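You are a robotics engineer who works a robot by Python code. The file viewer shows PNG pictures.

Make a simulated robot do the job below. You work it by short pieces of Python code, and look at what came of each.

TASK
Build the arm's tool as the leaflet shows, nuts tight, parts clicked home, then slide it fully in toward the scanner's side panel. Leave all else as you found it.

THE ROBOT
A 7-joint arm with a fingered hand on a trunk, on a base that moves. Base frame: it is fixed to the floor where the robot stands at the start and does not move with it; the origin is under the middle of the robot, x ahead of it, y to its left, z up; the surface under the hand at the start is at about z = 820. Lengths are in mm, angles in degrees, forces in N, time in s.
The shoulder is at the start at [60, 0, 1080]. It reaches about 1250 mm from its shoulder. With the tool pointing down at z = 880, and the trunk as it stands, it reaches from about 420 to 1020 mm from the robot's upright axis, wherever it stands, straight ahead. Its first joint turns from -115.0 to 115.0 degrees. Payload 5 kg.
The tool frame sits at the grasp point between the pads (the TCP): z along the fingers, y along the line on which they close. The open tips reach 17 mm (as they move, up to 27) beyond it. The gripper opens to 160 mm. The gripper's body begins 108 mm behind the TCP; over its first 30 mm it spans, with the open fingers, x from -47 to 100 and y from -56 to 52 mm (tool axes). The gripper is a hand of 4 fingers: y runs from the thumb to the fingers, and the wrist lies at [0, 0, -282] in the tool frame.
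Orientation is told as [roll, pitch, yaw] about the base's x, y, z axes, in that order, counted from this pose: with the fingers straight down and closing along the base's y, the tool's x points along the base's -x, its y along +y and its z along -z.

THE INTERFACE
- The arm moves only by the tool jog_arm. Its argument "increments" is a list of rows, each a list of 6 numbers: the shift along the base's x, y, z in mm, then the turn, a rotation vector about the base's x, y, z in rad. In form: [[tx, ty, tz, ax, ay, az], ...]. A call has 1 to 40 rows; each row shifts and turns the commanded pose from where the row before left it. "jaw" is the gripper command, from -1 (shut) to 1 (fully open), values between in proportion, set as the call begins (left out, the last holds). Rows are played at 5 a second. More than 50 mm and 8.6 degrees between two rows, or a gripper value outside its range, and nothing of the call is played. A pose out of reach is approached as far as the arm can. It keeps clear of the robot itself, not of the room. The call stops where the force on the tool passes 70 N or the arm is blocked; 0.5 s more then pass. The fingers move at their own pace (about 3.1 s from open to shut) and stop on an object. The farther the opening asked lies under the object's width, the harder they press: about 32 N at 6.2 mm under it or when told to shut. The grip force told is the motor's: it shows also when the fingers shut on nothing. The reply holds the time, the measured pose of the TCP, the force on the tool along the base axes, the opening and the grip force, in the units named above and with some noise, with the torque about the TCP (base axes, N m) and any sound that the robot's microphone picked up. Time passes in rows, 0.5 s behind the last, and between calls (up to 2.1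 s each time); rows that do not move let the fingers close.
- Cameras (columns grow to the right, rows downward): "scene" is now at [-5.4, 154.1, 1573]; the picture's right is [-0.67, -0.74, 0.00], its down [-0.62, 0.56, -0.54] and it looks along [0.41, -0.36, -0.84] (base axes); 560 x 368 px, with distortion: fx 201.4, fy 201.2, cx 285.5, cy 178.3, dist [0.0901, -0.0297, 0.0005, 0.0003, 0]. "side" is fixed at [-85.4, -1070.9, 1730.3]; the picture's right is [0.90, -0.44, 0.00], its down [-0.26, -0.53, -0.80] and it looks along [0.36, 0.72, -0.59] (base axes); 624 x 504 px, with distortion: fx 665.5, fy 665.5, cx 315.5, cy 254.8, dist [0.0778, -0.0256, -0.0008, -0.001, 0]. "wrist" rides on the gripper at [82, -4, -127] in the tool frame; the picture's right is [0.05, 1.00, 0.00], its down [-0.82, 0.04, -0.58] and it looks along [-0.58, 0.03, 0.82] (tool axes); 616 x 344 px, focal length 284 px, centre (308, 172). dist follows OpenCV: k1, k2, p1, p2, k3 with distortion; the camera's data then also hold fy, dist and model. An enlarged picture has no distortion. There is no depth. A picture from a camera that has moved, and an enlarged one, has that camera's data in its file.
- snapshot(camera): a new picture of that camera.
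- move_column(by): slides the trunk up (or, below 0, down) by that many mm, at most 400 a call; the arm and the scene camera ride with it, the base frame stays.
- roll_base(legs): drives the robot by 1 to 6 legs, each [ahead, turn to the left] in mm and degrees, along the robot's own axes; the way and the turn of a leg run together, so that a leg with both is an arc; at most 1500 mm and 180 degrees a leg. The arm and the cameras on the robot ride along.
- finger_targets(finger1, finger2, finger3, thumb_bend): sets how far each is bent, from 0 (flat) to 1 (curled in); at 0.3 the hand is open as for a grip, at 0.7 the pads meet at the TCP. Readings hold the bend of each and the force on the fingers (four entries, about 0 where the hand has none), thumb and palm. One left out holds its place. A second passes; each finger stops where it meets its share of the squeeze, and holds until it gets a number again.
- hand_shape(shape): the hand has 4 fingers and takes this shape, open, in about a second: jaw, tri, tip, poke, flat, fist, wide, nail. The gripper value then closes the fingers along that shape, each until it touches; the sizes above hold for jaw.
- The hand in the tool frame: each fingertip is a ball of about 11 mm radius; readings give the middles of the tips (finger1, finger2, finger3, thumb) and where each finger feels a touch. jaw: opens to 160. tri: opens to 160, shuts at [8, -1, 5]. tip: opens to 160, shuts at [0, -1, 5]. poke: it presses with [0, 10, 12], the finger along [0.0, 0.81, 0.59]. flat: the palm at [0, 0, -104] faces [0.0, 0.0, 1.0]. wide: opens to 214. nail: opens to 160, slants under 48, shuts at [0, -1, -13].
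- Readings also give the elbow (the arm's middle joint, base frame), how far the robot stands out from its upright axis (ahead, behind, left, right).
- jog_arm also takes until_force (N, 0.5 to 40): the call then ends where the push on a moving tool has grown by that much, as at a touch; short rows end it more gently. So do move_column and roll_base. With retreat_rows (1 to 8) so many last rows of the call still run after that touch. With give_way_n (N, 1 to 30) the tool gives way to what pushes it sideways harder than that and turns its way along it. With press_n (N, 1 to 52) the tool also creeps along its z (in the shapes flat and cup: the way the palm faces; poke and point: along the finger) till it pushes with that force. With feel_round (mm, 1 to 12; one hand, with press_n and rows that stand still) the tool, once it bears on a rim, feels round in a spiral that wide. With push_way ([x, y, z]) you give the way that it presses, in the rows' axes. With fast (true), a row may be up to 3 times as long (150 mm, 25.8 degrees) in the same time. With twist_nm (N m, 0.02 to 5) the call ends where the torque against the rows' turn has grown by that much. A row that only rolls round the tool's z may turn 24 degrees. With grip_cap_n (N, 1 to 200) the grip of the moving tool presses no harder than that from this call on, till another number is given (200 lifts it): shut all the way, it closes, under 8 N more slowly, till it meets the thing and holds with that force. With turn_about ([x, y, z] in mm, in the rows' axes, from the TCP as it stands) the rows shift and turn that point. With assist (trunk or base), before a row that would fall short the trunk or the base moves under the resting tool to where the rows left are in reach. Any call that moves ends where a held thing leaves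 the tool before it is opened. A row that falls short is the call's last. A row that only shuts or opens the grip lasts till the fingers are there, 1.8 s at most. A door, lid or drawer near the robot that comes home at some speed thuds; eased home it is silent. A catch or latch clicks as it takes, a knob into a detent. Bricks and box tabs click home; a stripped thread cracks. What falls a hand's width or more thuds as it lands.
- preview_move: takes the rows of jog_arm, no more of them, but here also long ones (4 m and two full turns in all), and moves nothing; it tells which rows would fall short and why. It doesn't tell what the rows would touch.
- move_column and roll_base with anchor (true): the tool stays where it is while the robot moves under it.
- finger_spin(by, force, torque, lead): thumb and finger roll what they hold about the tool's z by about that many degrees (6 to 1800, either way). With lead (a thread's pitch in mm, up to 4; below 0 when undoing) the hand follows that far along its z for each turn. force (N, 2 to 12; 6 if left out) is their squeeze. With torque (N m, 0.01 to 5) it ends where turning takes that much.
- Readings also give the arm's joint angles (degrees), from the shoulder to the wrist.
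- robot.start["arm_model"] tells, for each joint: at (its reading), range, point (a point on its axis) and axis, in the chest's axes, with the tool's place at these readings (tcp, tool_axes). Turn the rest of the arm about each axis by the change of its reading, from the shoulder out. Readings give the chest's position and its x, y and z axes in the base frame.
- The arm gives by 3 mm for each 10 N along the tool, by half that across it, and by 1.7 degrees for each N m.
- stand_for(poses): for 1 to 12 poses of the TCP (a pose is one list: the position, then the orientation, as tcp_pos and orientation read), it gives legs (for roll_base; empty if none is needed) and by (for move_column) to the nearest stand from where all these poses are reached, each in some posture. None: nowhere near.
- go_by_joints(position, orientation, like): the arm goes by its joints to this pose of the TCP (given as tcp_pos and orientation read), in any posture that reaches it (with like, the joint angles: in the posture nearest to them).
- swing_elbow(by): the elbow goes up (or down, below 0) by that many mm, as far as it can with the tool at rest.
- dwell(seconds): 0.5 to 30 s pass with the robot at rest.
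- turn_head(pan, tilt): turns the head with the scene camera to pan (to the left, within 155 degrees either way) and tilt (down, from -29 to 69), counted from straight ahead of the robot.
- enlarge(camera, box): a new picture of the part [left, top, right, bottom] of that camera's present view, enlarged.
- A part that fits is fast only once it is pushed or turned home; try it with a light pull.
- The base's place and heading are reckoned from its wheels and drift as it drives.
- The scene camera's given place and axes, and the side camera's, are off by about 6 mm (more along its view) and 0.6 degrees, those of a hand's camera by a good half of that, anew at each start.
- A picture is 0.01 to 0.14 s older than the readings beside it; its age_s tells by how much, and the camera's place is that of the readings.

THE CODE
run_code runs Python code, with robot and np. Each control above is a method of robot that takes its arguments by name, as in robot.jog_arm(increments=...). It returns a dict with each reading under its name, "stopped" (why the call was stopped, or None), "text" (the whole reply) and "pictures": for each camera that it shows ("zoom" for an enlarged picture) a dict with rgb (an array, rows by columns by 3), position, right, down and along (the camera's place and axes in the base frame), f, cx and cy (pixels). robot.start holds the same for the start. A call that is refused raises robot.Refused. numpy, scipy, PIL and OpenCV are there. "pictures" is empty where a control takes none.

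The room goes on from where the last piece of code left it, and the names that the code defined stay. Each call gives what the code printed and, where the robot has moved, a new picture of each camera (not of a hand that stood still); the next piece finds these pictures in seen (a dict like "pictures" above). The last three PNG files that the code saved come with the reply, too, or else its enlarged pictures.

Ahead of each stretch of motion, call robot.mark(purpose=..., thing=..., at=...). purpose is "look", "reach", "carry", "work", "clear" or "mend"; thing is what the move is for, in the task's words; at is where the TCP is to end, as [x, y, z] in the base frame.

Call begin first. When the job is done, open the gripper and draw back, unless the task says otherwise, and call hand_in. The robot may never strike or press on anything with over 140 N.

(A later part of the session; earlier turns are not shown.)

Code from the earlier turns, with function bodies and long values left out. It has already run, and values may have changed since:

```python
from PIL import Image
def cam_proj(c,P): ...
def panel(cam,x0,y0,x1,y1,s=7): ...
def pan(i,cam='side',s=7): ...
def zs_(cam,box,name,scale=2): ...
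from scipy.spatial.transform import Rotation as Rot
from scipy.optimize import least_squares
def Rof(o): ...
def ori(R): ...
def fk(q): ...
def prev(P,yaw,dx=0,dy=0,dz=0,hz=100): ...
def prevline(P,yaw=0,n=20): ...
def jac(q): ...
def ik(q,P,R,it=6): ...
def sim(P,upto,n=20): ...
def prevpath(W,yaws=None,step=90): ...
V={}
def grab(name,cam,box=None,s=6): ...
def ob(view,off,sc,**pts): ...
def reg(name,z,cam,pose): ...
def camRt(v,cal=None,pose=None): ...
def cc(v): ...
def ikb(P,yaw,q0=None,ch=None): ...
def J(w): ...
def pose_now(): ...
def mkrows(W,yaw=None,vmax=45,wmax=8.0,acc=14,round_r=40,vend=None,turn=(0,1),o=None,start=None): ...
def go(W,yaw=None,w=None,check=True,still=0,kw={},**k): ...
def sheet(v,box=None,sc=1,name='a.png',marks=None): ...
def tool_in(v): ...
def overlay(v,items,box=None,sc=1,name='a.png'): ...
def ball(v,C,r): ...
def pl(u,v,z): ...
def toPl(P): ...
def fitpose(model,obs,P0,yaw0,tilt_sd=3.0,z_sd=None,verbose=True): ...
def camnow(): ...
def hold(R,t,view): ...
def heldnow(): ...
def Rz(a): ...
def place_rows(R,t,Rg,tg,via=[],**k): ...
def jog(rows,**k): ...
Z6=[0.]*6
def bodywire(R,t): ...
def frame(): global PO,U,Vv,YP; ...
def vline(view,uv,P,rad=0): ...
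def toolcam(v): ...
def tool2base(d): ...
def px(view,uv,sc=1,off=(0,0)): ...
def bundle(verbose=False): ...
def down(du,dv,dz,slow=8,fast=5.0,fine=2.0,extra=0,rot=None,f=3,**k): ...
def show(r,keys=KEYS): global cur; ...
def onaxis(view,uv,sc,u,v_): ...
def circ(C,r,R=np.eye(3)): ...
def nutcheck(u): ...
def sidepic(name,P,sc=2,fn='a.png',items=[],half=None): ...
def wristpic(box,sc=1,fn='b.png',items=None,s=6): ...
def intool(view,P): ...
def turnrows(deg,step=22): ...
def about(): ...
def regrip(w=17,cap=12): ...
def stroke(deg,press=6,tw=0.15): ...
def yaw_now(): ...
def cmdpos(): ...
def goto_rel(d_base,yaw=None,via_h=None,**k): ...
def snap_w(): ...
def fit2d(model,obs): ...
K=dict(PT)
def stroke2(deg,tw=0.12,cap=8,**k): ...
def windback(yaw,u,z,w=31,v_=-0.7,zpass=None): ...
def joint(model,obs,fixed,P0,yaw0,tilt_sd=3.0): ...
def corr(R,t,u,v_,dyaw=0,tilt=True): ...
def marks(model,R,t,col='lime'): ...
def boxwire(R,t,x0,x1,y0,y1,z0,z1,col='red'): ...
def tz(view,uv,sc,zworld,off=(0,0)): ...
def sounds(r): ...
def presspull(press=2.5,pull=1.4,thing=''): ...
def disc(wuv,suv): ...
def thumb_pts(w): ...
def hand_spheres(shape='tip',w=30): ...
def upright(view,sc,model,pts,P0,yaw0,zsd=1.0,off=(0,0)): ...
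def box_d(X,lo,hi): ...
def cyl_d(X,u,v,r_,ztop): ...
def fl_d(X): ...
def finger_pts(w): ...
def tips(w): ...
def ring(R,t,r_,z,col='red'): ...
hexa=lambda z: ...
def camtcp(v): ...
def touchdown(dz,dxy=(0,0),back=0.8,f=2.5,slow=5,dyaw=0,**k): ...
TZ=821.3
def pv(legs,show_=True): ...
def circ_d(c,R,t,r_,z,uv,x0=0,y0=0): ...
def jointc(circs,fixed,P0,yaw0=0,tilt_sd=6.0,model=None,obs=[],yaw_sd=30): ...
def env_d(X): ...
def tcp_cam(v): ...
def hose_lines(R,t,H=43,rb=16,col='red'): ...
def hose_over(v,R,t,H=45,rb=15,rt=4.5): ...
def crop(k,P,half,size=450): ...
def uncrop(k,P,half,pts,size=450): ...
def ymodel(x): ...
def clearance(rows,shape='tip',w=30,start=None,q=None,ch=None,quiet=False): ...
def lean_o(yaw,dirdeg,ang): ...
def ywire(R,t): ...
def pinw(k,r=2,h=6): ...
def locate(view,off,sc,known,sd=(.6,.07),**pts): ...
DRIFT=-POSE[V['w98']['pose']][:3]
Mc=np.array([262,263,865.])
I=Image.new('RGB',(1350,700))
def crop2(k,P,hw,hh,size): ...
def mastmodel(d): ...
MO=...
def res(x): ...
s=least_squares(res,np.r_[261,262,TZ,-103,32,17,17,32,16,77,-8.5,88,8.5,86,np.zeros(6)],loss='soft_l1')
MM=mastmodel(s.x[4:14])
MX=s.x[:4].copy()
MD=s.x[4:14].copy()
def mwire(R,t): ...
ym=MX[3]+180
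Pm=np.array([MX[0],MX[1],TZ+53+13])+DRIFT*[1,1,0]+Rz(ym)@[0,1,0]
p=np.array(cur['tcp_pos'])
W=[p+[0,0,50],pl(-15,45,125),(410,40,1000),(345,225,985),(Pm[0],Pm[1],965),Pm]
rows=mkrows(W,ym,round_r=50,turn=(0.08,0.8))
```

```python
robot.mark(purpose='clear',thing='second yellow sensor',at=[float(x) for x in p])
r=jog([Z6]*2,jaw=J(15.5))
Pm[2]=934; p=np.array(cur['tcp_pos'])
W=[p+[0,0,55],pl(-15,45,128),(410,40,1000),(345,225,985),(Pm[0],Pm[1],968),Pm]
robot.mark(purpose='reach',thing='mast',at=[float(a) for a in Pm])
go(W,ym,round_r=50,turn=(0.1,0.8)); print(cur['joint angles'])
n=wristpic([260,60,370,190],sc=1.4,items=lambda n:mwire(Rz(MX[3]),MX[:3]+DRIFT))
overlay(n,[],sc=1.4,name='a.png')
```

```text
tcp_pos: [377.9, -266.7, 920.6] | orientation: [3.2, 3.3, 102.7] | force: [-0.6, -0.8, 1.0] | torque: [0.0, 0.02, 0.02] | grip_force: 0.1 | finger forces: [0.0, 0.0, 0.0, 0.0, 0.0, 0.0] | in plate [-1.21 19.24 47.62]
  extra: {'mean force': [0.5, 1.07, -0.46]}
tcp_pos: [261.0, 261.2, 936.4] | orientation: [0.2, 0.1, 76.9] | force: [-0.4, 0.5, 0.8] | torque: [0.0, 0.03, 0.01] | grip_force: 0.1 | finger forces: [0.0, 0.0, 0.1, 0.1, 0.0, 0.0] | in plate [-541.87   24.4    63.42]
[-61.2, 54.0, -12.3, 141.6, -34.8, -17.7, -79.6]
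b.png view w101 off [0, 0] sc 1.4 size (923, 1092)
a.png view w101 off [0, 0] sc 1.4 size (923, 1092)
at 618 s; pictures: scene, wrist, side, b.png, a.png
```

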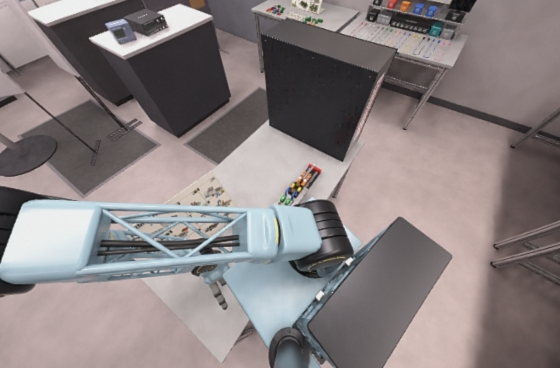

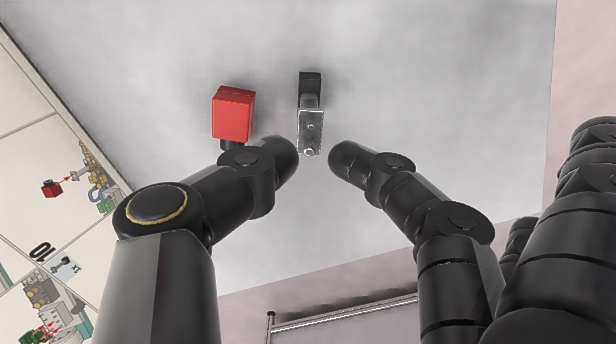

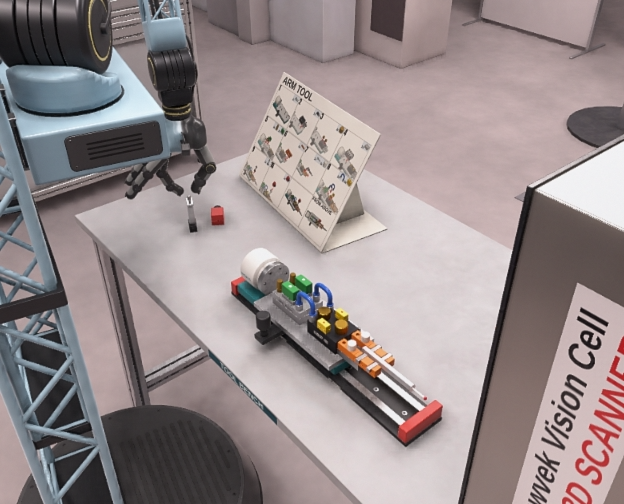

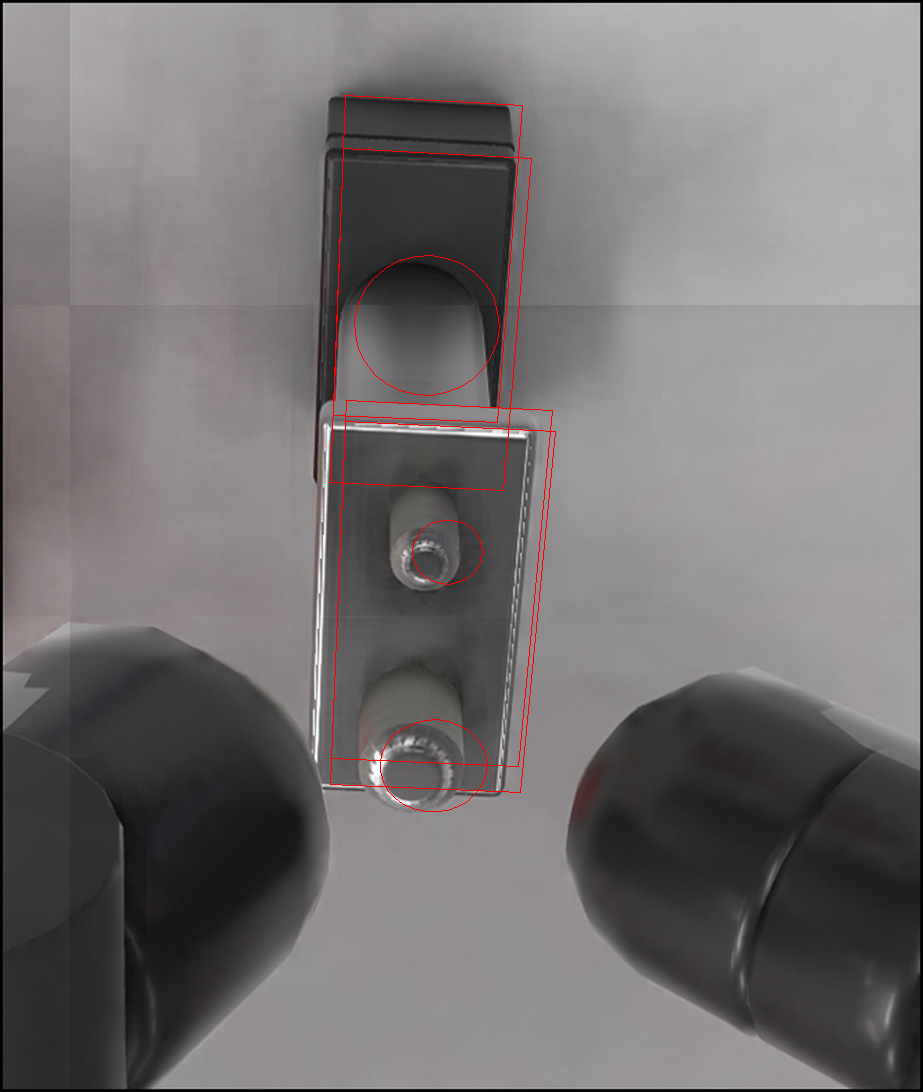

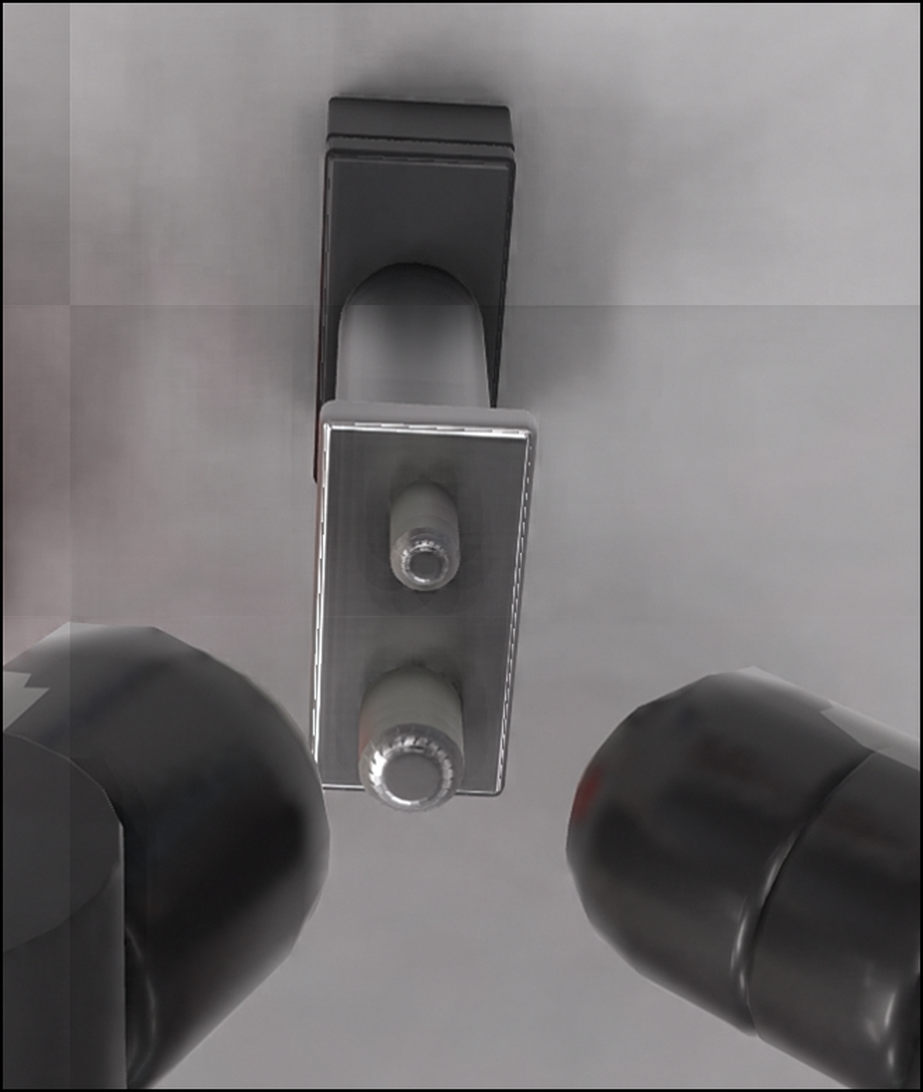

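```python
x=upright('w101',1.4,MM,{'bfF':(329,98),'bfN':(510,106),'tfF':(326,153),'tfN':(515,161),'pfF':(324,425),'pfN':(533,433),'prN':(502,794),'small':(425,565),'big':(411,775)},MX[:3],MX[3])
n=wristpic([200,70,275,165],sc=1.6,fn='a.png')
v=grab('wl','wrist',[20,130,130,230]); Image.fromarray(v['rgb']).rotate(-72,expand=True,resample=Image.BICUBIC).resize((1100,1150)).save('b.png')
```

```text
pose [ 262.    261.6   821.11 -102.82] res [1.0, 0.0, -2.0, 1.0, 0.0, -1.0, -1.0, -0.0, -0.0, -0.0, 0.0, 1.0, -0.0, 1.0, 0.0, -2.0, 1.0, 1.0]
a.png view w102 off [0, 0] sc 1.6 size (720, 912)
at 618 s; pictures: a.png, b.png
```

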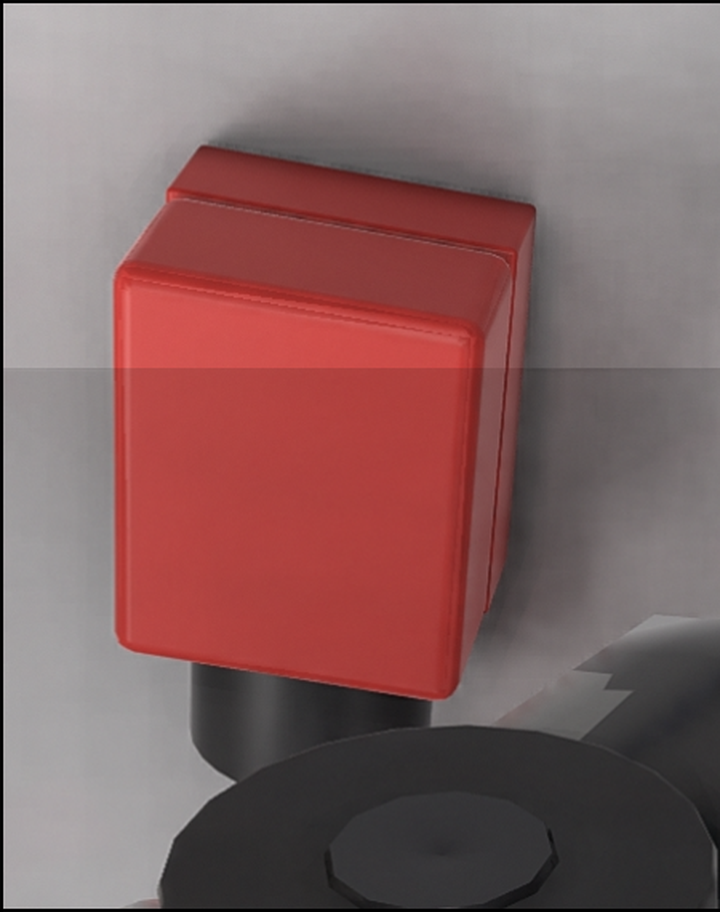

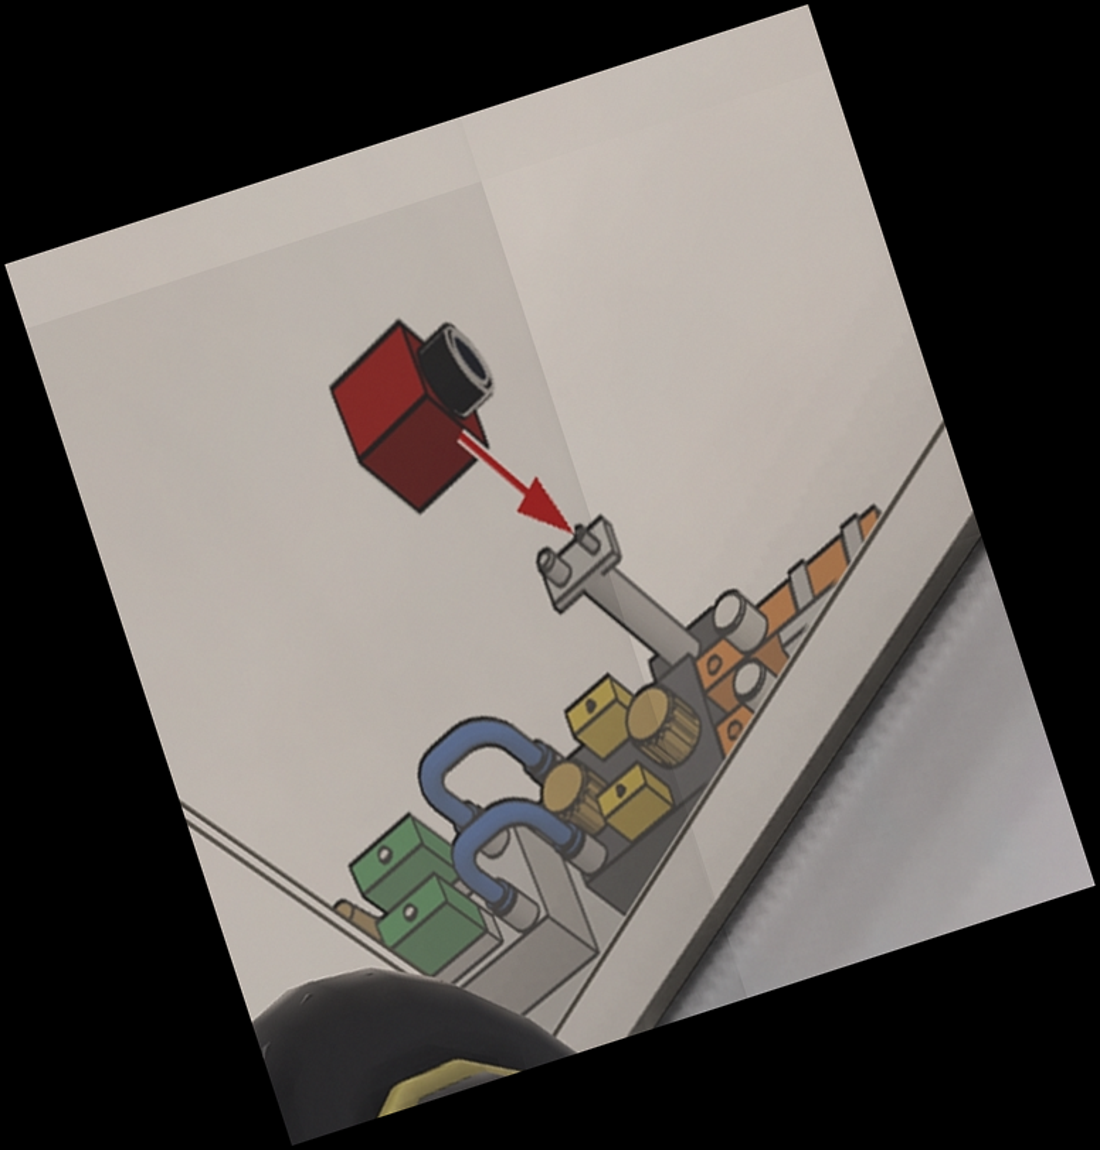

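```python
G=np.array([x[0],x[1],x[2]+53])+Rz(x[3]+180)@[0,1.0,0]
robot.mark(purpose='reach',thing='mast',at=[float(a) for a in G])
go([(G[0],G[1],G[2]+40),G],w=31,acc=5,vmax=14,round_r=8,still=1)
print(cur['fingertips'])
n=wristpic([260,90,370,230],sc=1.2,items=lambda n:mwire(Rz(x[3]),x[:3]))
```

```text
tcp_pos: [259.2, 262.9, 873.2] | orientation: [0.2, 0.1, 77.0] | force: [0.6, -0.8, 0.2] | torque: [-0.01, -0.01, 0.0] | grip_force: 0.0 | finger forces: [0.0, 0.0, 0.0, 0.1, 0.0, 0.0] | in plate [-543.94   23.03    0.22]
[[30.5, 124.3, -15.0], [0.6, 25.7, 6.1], [-30.3, 125.2, -15.1], [0.4, -27.9, 3.9]]
b.png view w103 off [0, 0] sc 1.2 size (792, 1008)
at 619 s; pictures: scene, wrist, side, b.png
```

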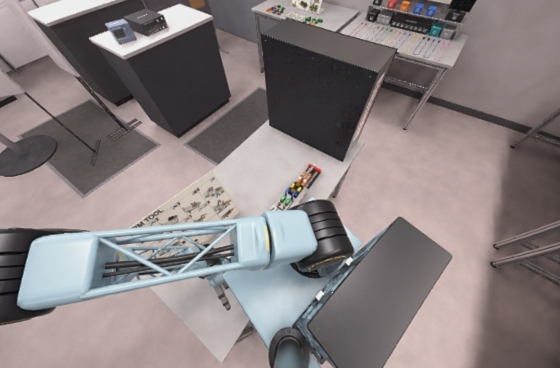

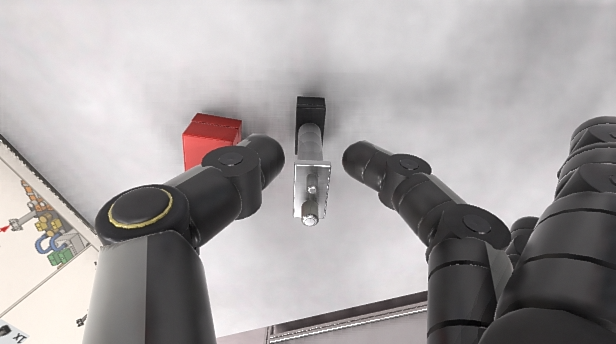

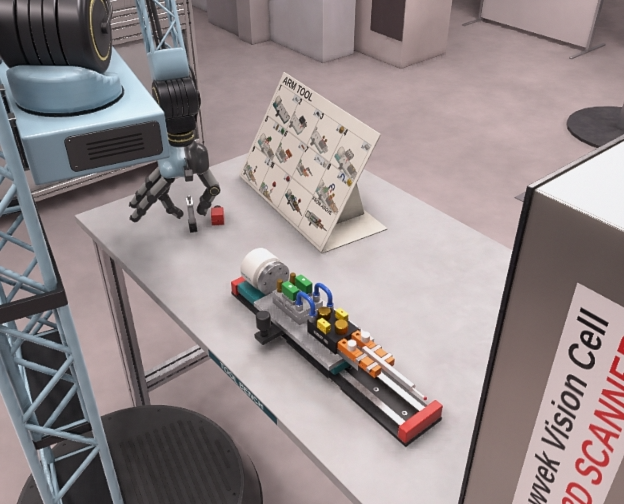

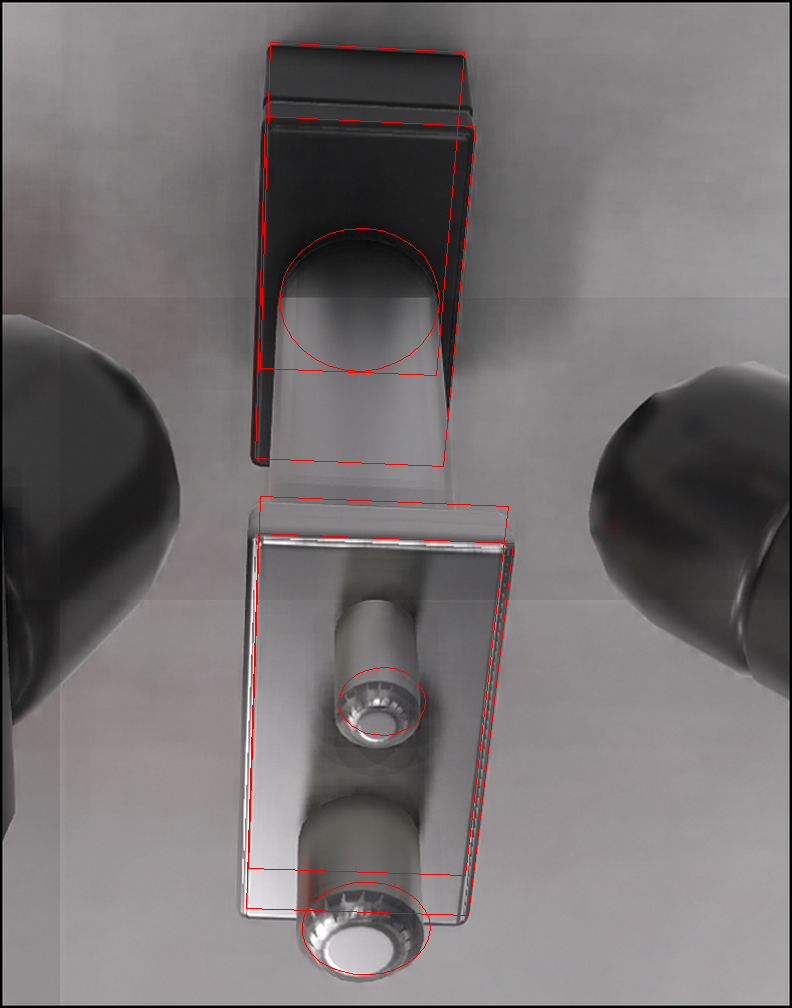

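```python
pts={'bfF':(269,45),'bfN':(465,54),'tfF':(263,122),'tfN':(474,131),'trF':(253,464),'pfF':(253,537),'pfN':(512,546),'prF':(242,915),'prN':(467,922),'small':(378,724),'big':(359,950)}
x=upright('w103',1.2,MM,pts,x[:3],x[3],zsd=2)
p_,R_=pose_now(); print('column in tool',R_.T@(x[:3]+[0,0,48]-p_))
```

```text
pose [ 262.26  261.47  821.84 -102.93] res [-1.0, 0.0, -2.0, 1.0, 0.0, -2.0, -0.0, -1.0, -1.0, -1.0, 1.0, 2.0, -1.0, 3.0, -0.0, 1.0, -1.0, 1.0, 1.0, -3.0, 3.0, -1.0]
column in tool [ 0.7  -3.31  3.35]
at 619 s; pictures: none, as the robot has not moved
```

```python
d=R_@np.array([0.3,-2.2,0])
robot.mark(purpose='reach',thing='mast',at=[float(a) for a in p_+d])
r=jog([[d[0],d[1],0,0,0,0]]+[Z6]*4,jaw=-1,grip_cap_n=20); print(r['gripper_width'],r['fingertips'])
n=wristpic([260,90,370,230],sc=1.2)
```

```text
tcp_pos: [260.5, 262.5, 873.0] | orientation: [0.2, 0.1, 77.0] | force: [0.4, 0.8, 0.4] | torque: [-0.02, 0.02, 0.02] | grip_force: 20.6 | finger forces: [0.1, 16.2, 0.1, 0.0, 16.2, 0.0] | in plate [-543.25   24.2     0.02]
  extra: {'mean force': [-0.23, 0.05, 0.15], 'touch': [None, [-1.0, 7.5, 5.4], None, [-1.0, -7.3, 4.3]]}
10.9 [[30.4, 117.7, -8.9], [0.0, 13.6, 6.0], [-29.7, 118.0, -8.6], [-0.5, -16.9, 2.4]]
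b.png view w104 off [0, 0] sc 1.2 size (792, 1008)
at 621 s; pictures: scene, wrist, side, b.png
```

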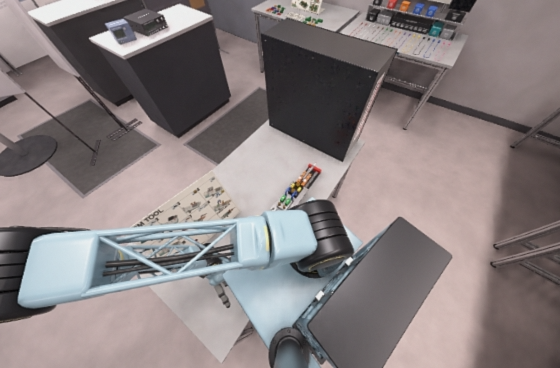

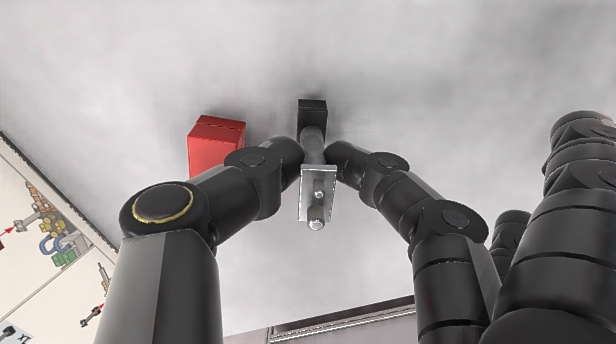

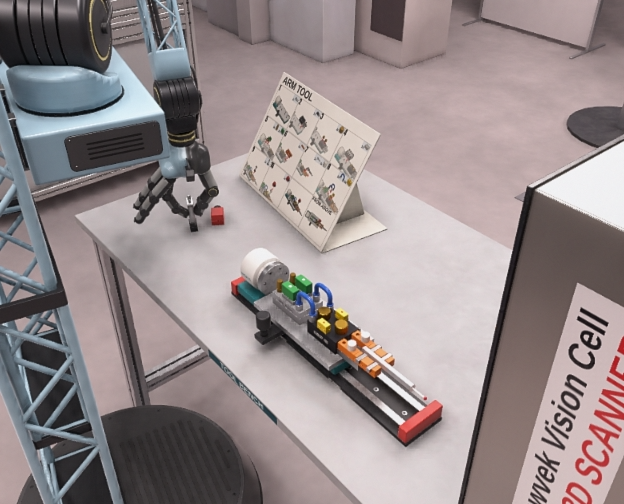

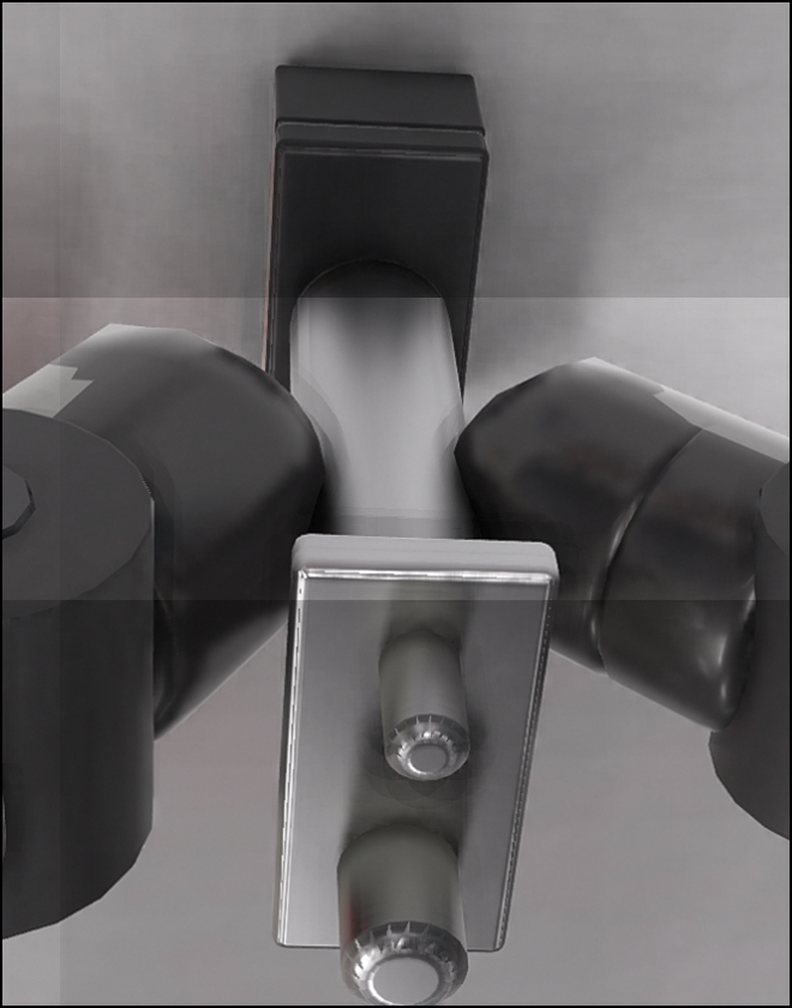

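```python
pts={'bfF':(278,68),'bfN':(473,76),'tfF':(277,146),'tfN':(488,153),'pfF':(295,570),'pfN':(556,580),'prF':(277,945),'prN':(503,950),'small':(426,758),'big':(404,984)}
c=cc('w104'); M_=np.array([MM[k] for k in pts]); uv=np.array(list(pts.values()))/1.2
def res(z):
    Rm=Rot.from_euler('zxy',[z[5],z[3],z[4]],degrees=True).as_matrix(); return np.r_[(cam_proj(c,M_@Rm.T+z[:3])-uv).ravel()/2,(z[2]-x[2]-0.2)/0.5]
s=least_squares(res,np.r_[x[:3],0,0,x[3]]); Rm=Rot.from_euler('zxy',[s.x[5],s.x[3],s.x[4]],degrees=True).as_matrix(); print(s.x.round(2))
p_,R_=pose_now(); Rrel=R_.T@Rm; trel=R_.T@(s.x[:3]-p_); print(trel, Rot.from_matrix(Rrel).as_euler('xyz',degrees=True))
def want(Rrel,trel,P,Rg,yaw0):
    Rt=Rg@Rrel.T; o=least_squares(lambda z:Rot.from_matrix(Rof(z)@Rt.T).as_rotvec(),[0,0,yaw0]).x; return P-Rt@trel,o
T,o=want(Rrel,trel,pl(33.3,44,19)+np.array([-1.3,-0.3,0]),Rz(YP),103); print(toPl(T),o)
W=[(p_[0],p_[1],945),(350,215,990),(430,40,1000),(T[0],T[1],1000),T]
rows=mkrows(W,o[2],o=o[:2],round_r=50,turn=(0.1,0.8)); print(len(rows)); clearance(rows,'tip',12)
```

```text
[ 263.29  261.63  823.49   -0.34   -1.21 -103.  ]
[ 0.14 -3.09 49.5 ] [-178.55   -0.04    0.  ]
[33.13 40.83 68.56] [  1.45   0.04 103.04]
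20
clear {('hand', 'leaflet'): (108, 9), ('hand', 'flange'): (47, 12)} q end [  18.   55.  -21.  125. -100.  -16. -124.] wrist dist 399..519 q7 -124..-80
at 621 s; pictures: none, as the robot has not moved
```

```python
T=pl(34.0,40.8,71)
W=[(p_[0],p_[1],945),(350,215,990),(430,40,1000),(T[0],T[1],1000),T]
robot.mark(purpose='carry',thing='mast',at=[float(a) for a in T])
go(W,103.04,o=[2.0,0],round_r=50,turn=(0.1,0.8)); print(cur['gripper_width'],cur['joint angles'])
n=wristpic([265,45,415,235],sc=1.0)
b=sidepic('s25',pl(33,40,55),sc=2.6,half=(160,170))
```

```text
tcp_pos: [407.2, -298.2, 945.9] | orientation: [2.0, 0.3, 102.8] | force: [-0.6, 0.5, 0.0] | torque: [0.04, -0.01, -0.02] | grip_force: 8.6 | finger forces: [0.0, 11.7, 0.0, 0.1, 11.7, 0.1] | in plate [36.09 40.68 72.92]
  extra: {'touch': [None, [-1.0, 7.1, 5.1], None, [-1.3, -7.1, 3.9]]}
11.3 [6.9, 59.2, -33.4, 125.0, -94.1, -26.8, -124.4]
b.png view w105 off [0, 0] sc 1.0 size (900, 1140)
a.png view s25 off [110, 96] sc 2.6 size (832, 884)
at 625 s; pictures: scene, wrist, side, b.png, a.png
```

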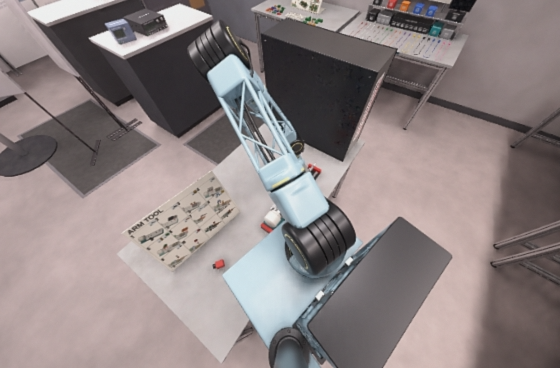

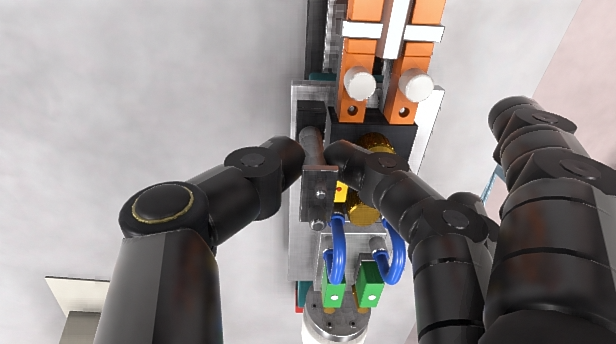

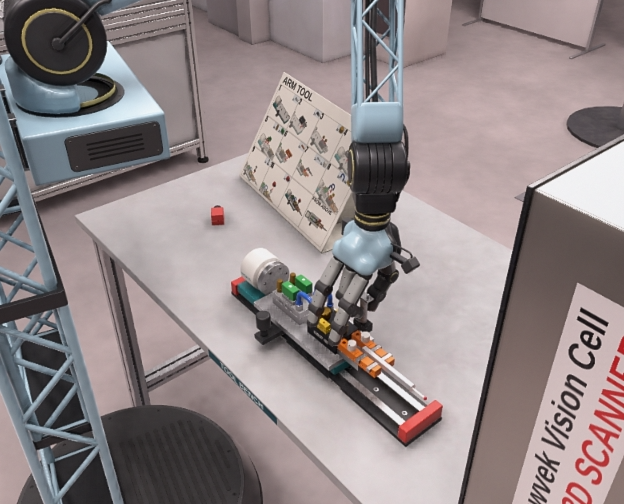

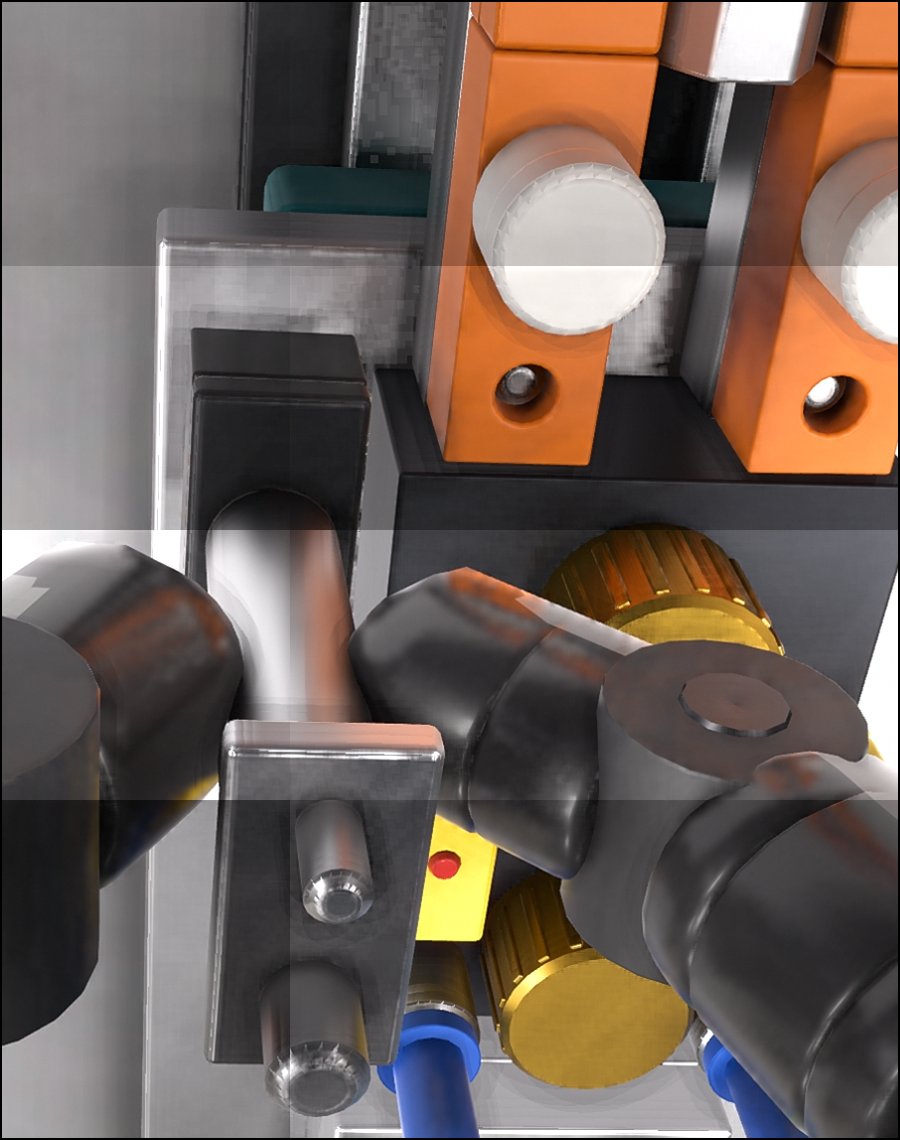

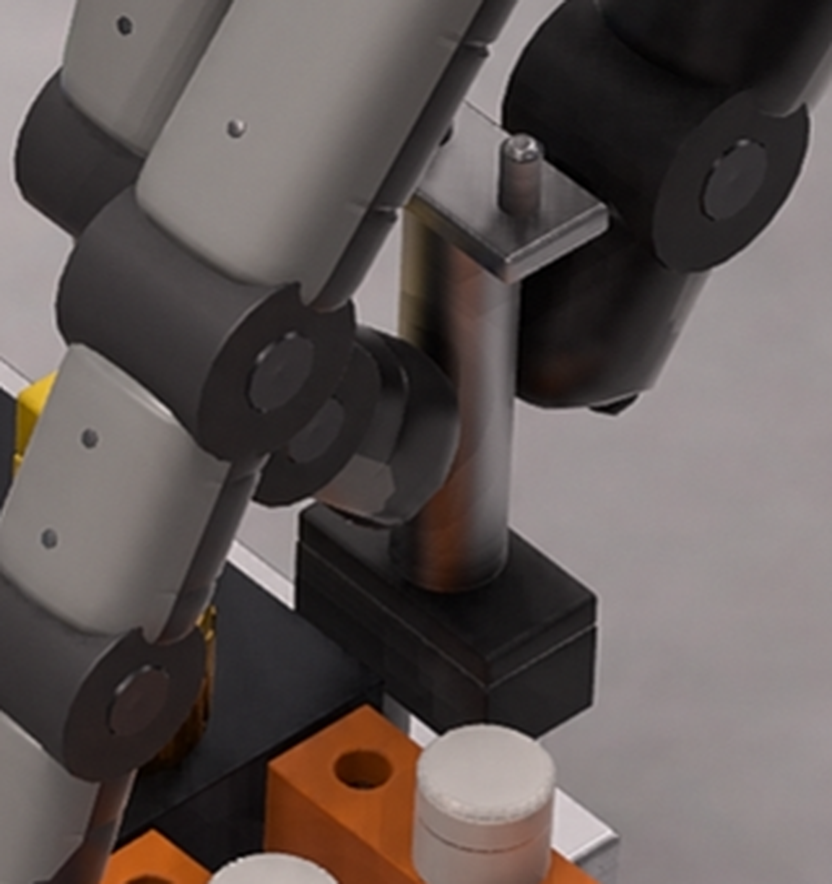

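```python
MO2=MO[:2]+[('w101',(0,0),1.4,{'bfF':(329,98),'bfN':(510,106),'tfF':(326,153),'tfN':(515,161),'pfF':(324,425),'pfN':(533,433),'prN':(502,794),'small':(425,565),'big':(411,775)}),
('w103',(0,0),1.2,{'bfF':(269,45),'bfN':(465,54),'tfF':(263,122),'tfN':(474,131),'trF':(253,464),'pfF':(253,537),'pfN':(512,546),'prF':(242,915),'prN':(467,922),'small':(378,724),'big':(359,950)}),MO[2]]
def res(x):
    M=mastmodel(x[4:14]); E=[]
    for i,(k,off,sc,d) in enumerate(MO2):
        c=dict(cc(k)); o=x[14+3*i:17+3*i]; c['position']=c['position']+o
        P=np.array([M[a] for a in d])@Rz(x[3]).T+x[:3]; uv=np.array(list(d.values()))/sc+off
        E+=list(((cam_proj(c,P)-uv)/(1.8 if k[0]=='w' else 0.7)).ravel())+list(o/1.0)
    return np.r_[E,(x[2]-TZ)/0.7]
s=least_squares(res,np.r_[MX,MD,np.zeros(15)],loss='soft_l1',f_scale=2); print(s.x.round(2),s.cost)
MD=s.x[4:14].copy(); MM=mastmodel(MD)
K['ledF']=pl(1.1,21.8,47.85)
obs=[('w105',(0,0),1.0,{'bfF':(193,329),'bfN':(355,336),'tfF':(193,392),'tfN':(368,399),'pfF':(224,751),'pfN':(443,756),'prF':(207,1060),'prN':(393,1064),'small':(342,903),'big':(320,1086)}),
('s25',(110,96),2.6,{'tfF':(597,596),'tfN':(488,660),'trN':(300,512),'bfF':(593,705),'pfF':(606,205),'pfN':(509,261),'small':(521,146)})]
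fixed=[('w105',(0,0),1.0,{'q_cFF':(400,475),'q_dF':(519,383),'q_dN':(823,391),'pcFF':(160,243),'ledF':(444,866)}),('s25',(110,96),2.6,{'q_cFF':(383,683),'pcFF':(620,836)})]
R,t=joint(MM,obs,fixed,pl(35,44,21),YP,tilt_sd=4)
print(corr(R,t,33.2,44.0))
it=mwire(R,t)+pinw('mpin1',4,11.7)+pinw('mpin2',2.5,10.4)
overlay('w105',it,sc=1,name='b.png'); overlay('s25',it,box=[110,96,430,436],sc=2.6,name='a.png')
```

```text
[ 261.77  262.25  821.14 -102.86   33.32   17.61   17.24   30.79   15.27
   77.37   -7.39   88.13    9.1    86.45    0.46    0.02    0.16   -0.23
   -0.64   -0.36   -0.24    0.61    0.11   -0.47    0.74   -0.63    0.5
   -0.73    1.16] 25.026185252107236
in plate [36.14 43.39 20.68] dyaw -1.01 tilt [ 0.12 -0.9 ] sd [0.13 0.15 0.18 0.12 0.11 0.23] cam [ 1.05 -0.14 -0.55]
 res {'w105:pfF': [5.2, -0.6], 's25:q_cFF': [0.4, -1.6], 's25:pcFF': [-1.8, -1.0]}
(np.float64(-2.944730964789372), np.float64(0.6142013049830055), array([-0.  ,  0.02,  0.02]), [2.6488895224373437, 0.5533903622275602, -52.239083723478984])
b.png view w105 off [0, 0] sc 1 size (900, 1140)
a.png view s25 off [110, 96] sc 2.6 size (832, 884)
at 625 s; pictures: b.png, a.png
```

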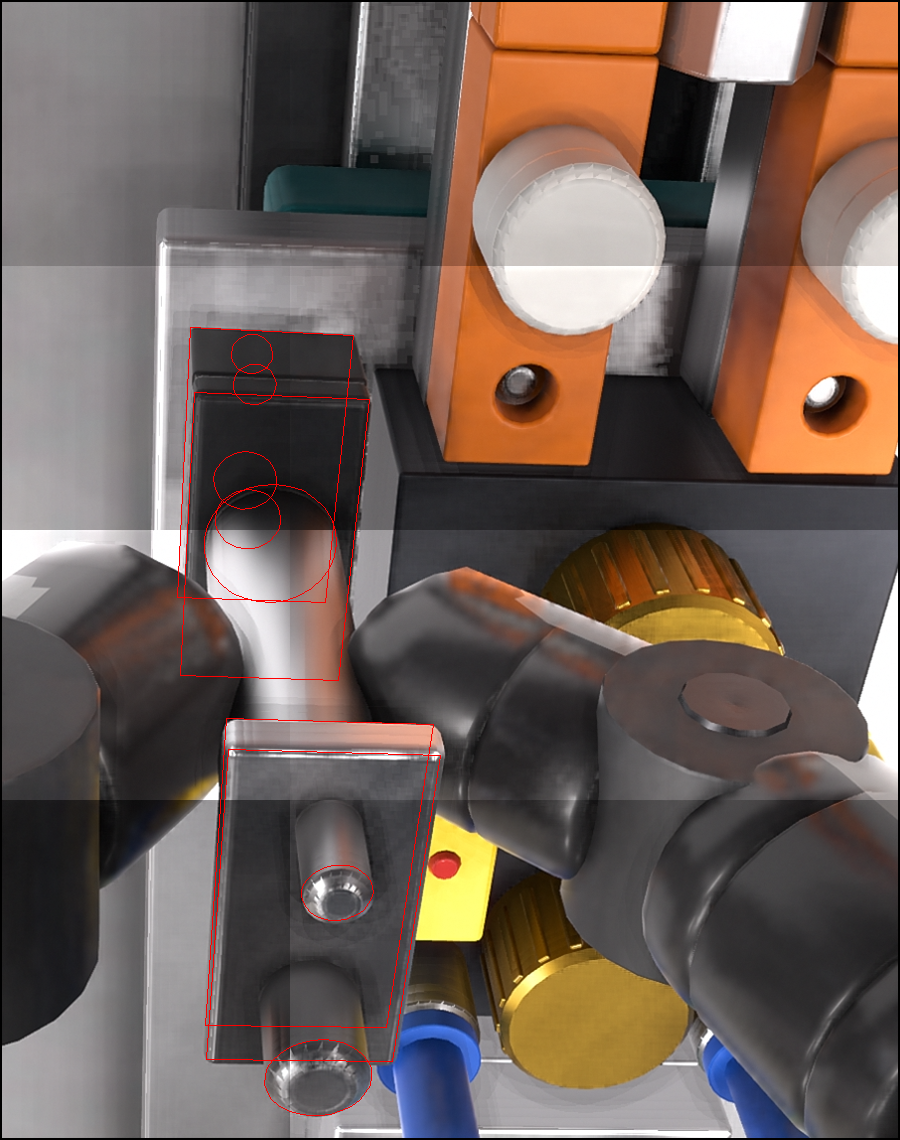

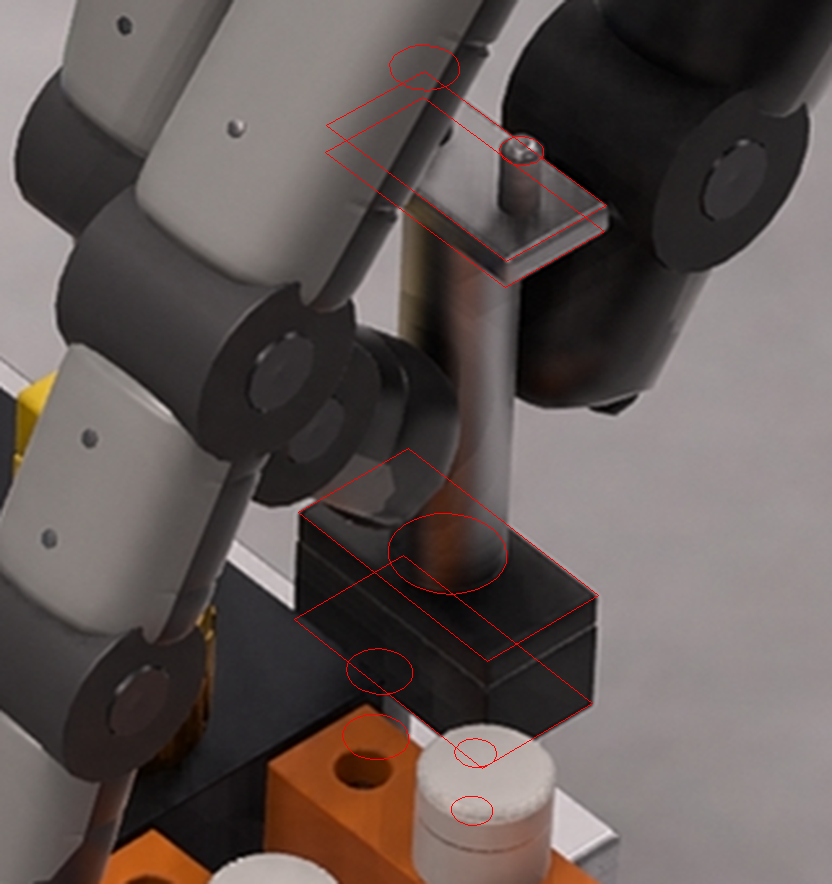

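```python
du,dv,rv,ab=corr(R,t,33.2,44.0)
robot.mark(purpose='carry',thing='mast',at=[float(x) for x in pl(33.2,42,66.5)])
Rrel=pose_now()[1].T@R; trel=pose_now()[1].T@(t-pose_now()[0])
c=du*U+dv*Vv
r=jog([[c[0]/3,c[1]/3,-2.1,*(rv/3)]]*3+[Z6],turn_about=ab,jaw=-1,grip_cap_n=20)
p_,R_=pose_now(); print('predicted',toPl(p_+R_@trel))
n=wristpic([265,45,415,235],sc=1.0)
b=sidepic('s26',pl(33,40,55),sc=2.6,half=(160,170))
```

```text
tcp_pos: [408.6, -294.8, 938.4] | orientation: [2.8, -0.1, 103.9] | force: [0.5, 0.1, -0.3] | torque: [-0.02, 0.01, -0.02] | grip_force: 9.0 | finger forces: [0.0, 7.9, 0.0, 0.0, 7.9, 0.1] | in plate [33.09 42.81 65.42]
  extra: {'touch': [None, [-0.4, 5.9, 5.9], None, [-0.4, -6.5, 3.8]]}
predicted [32.74 44.78 13.15]
b.png view w106 off [0, 0] sc 1.0 size (900, 1140)
a.png view s26 off [110, 96] sc 2.6 size (832, 884)
at 626 s; pictures: scene, wrist, side, b.png, a.png
```

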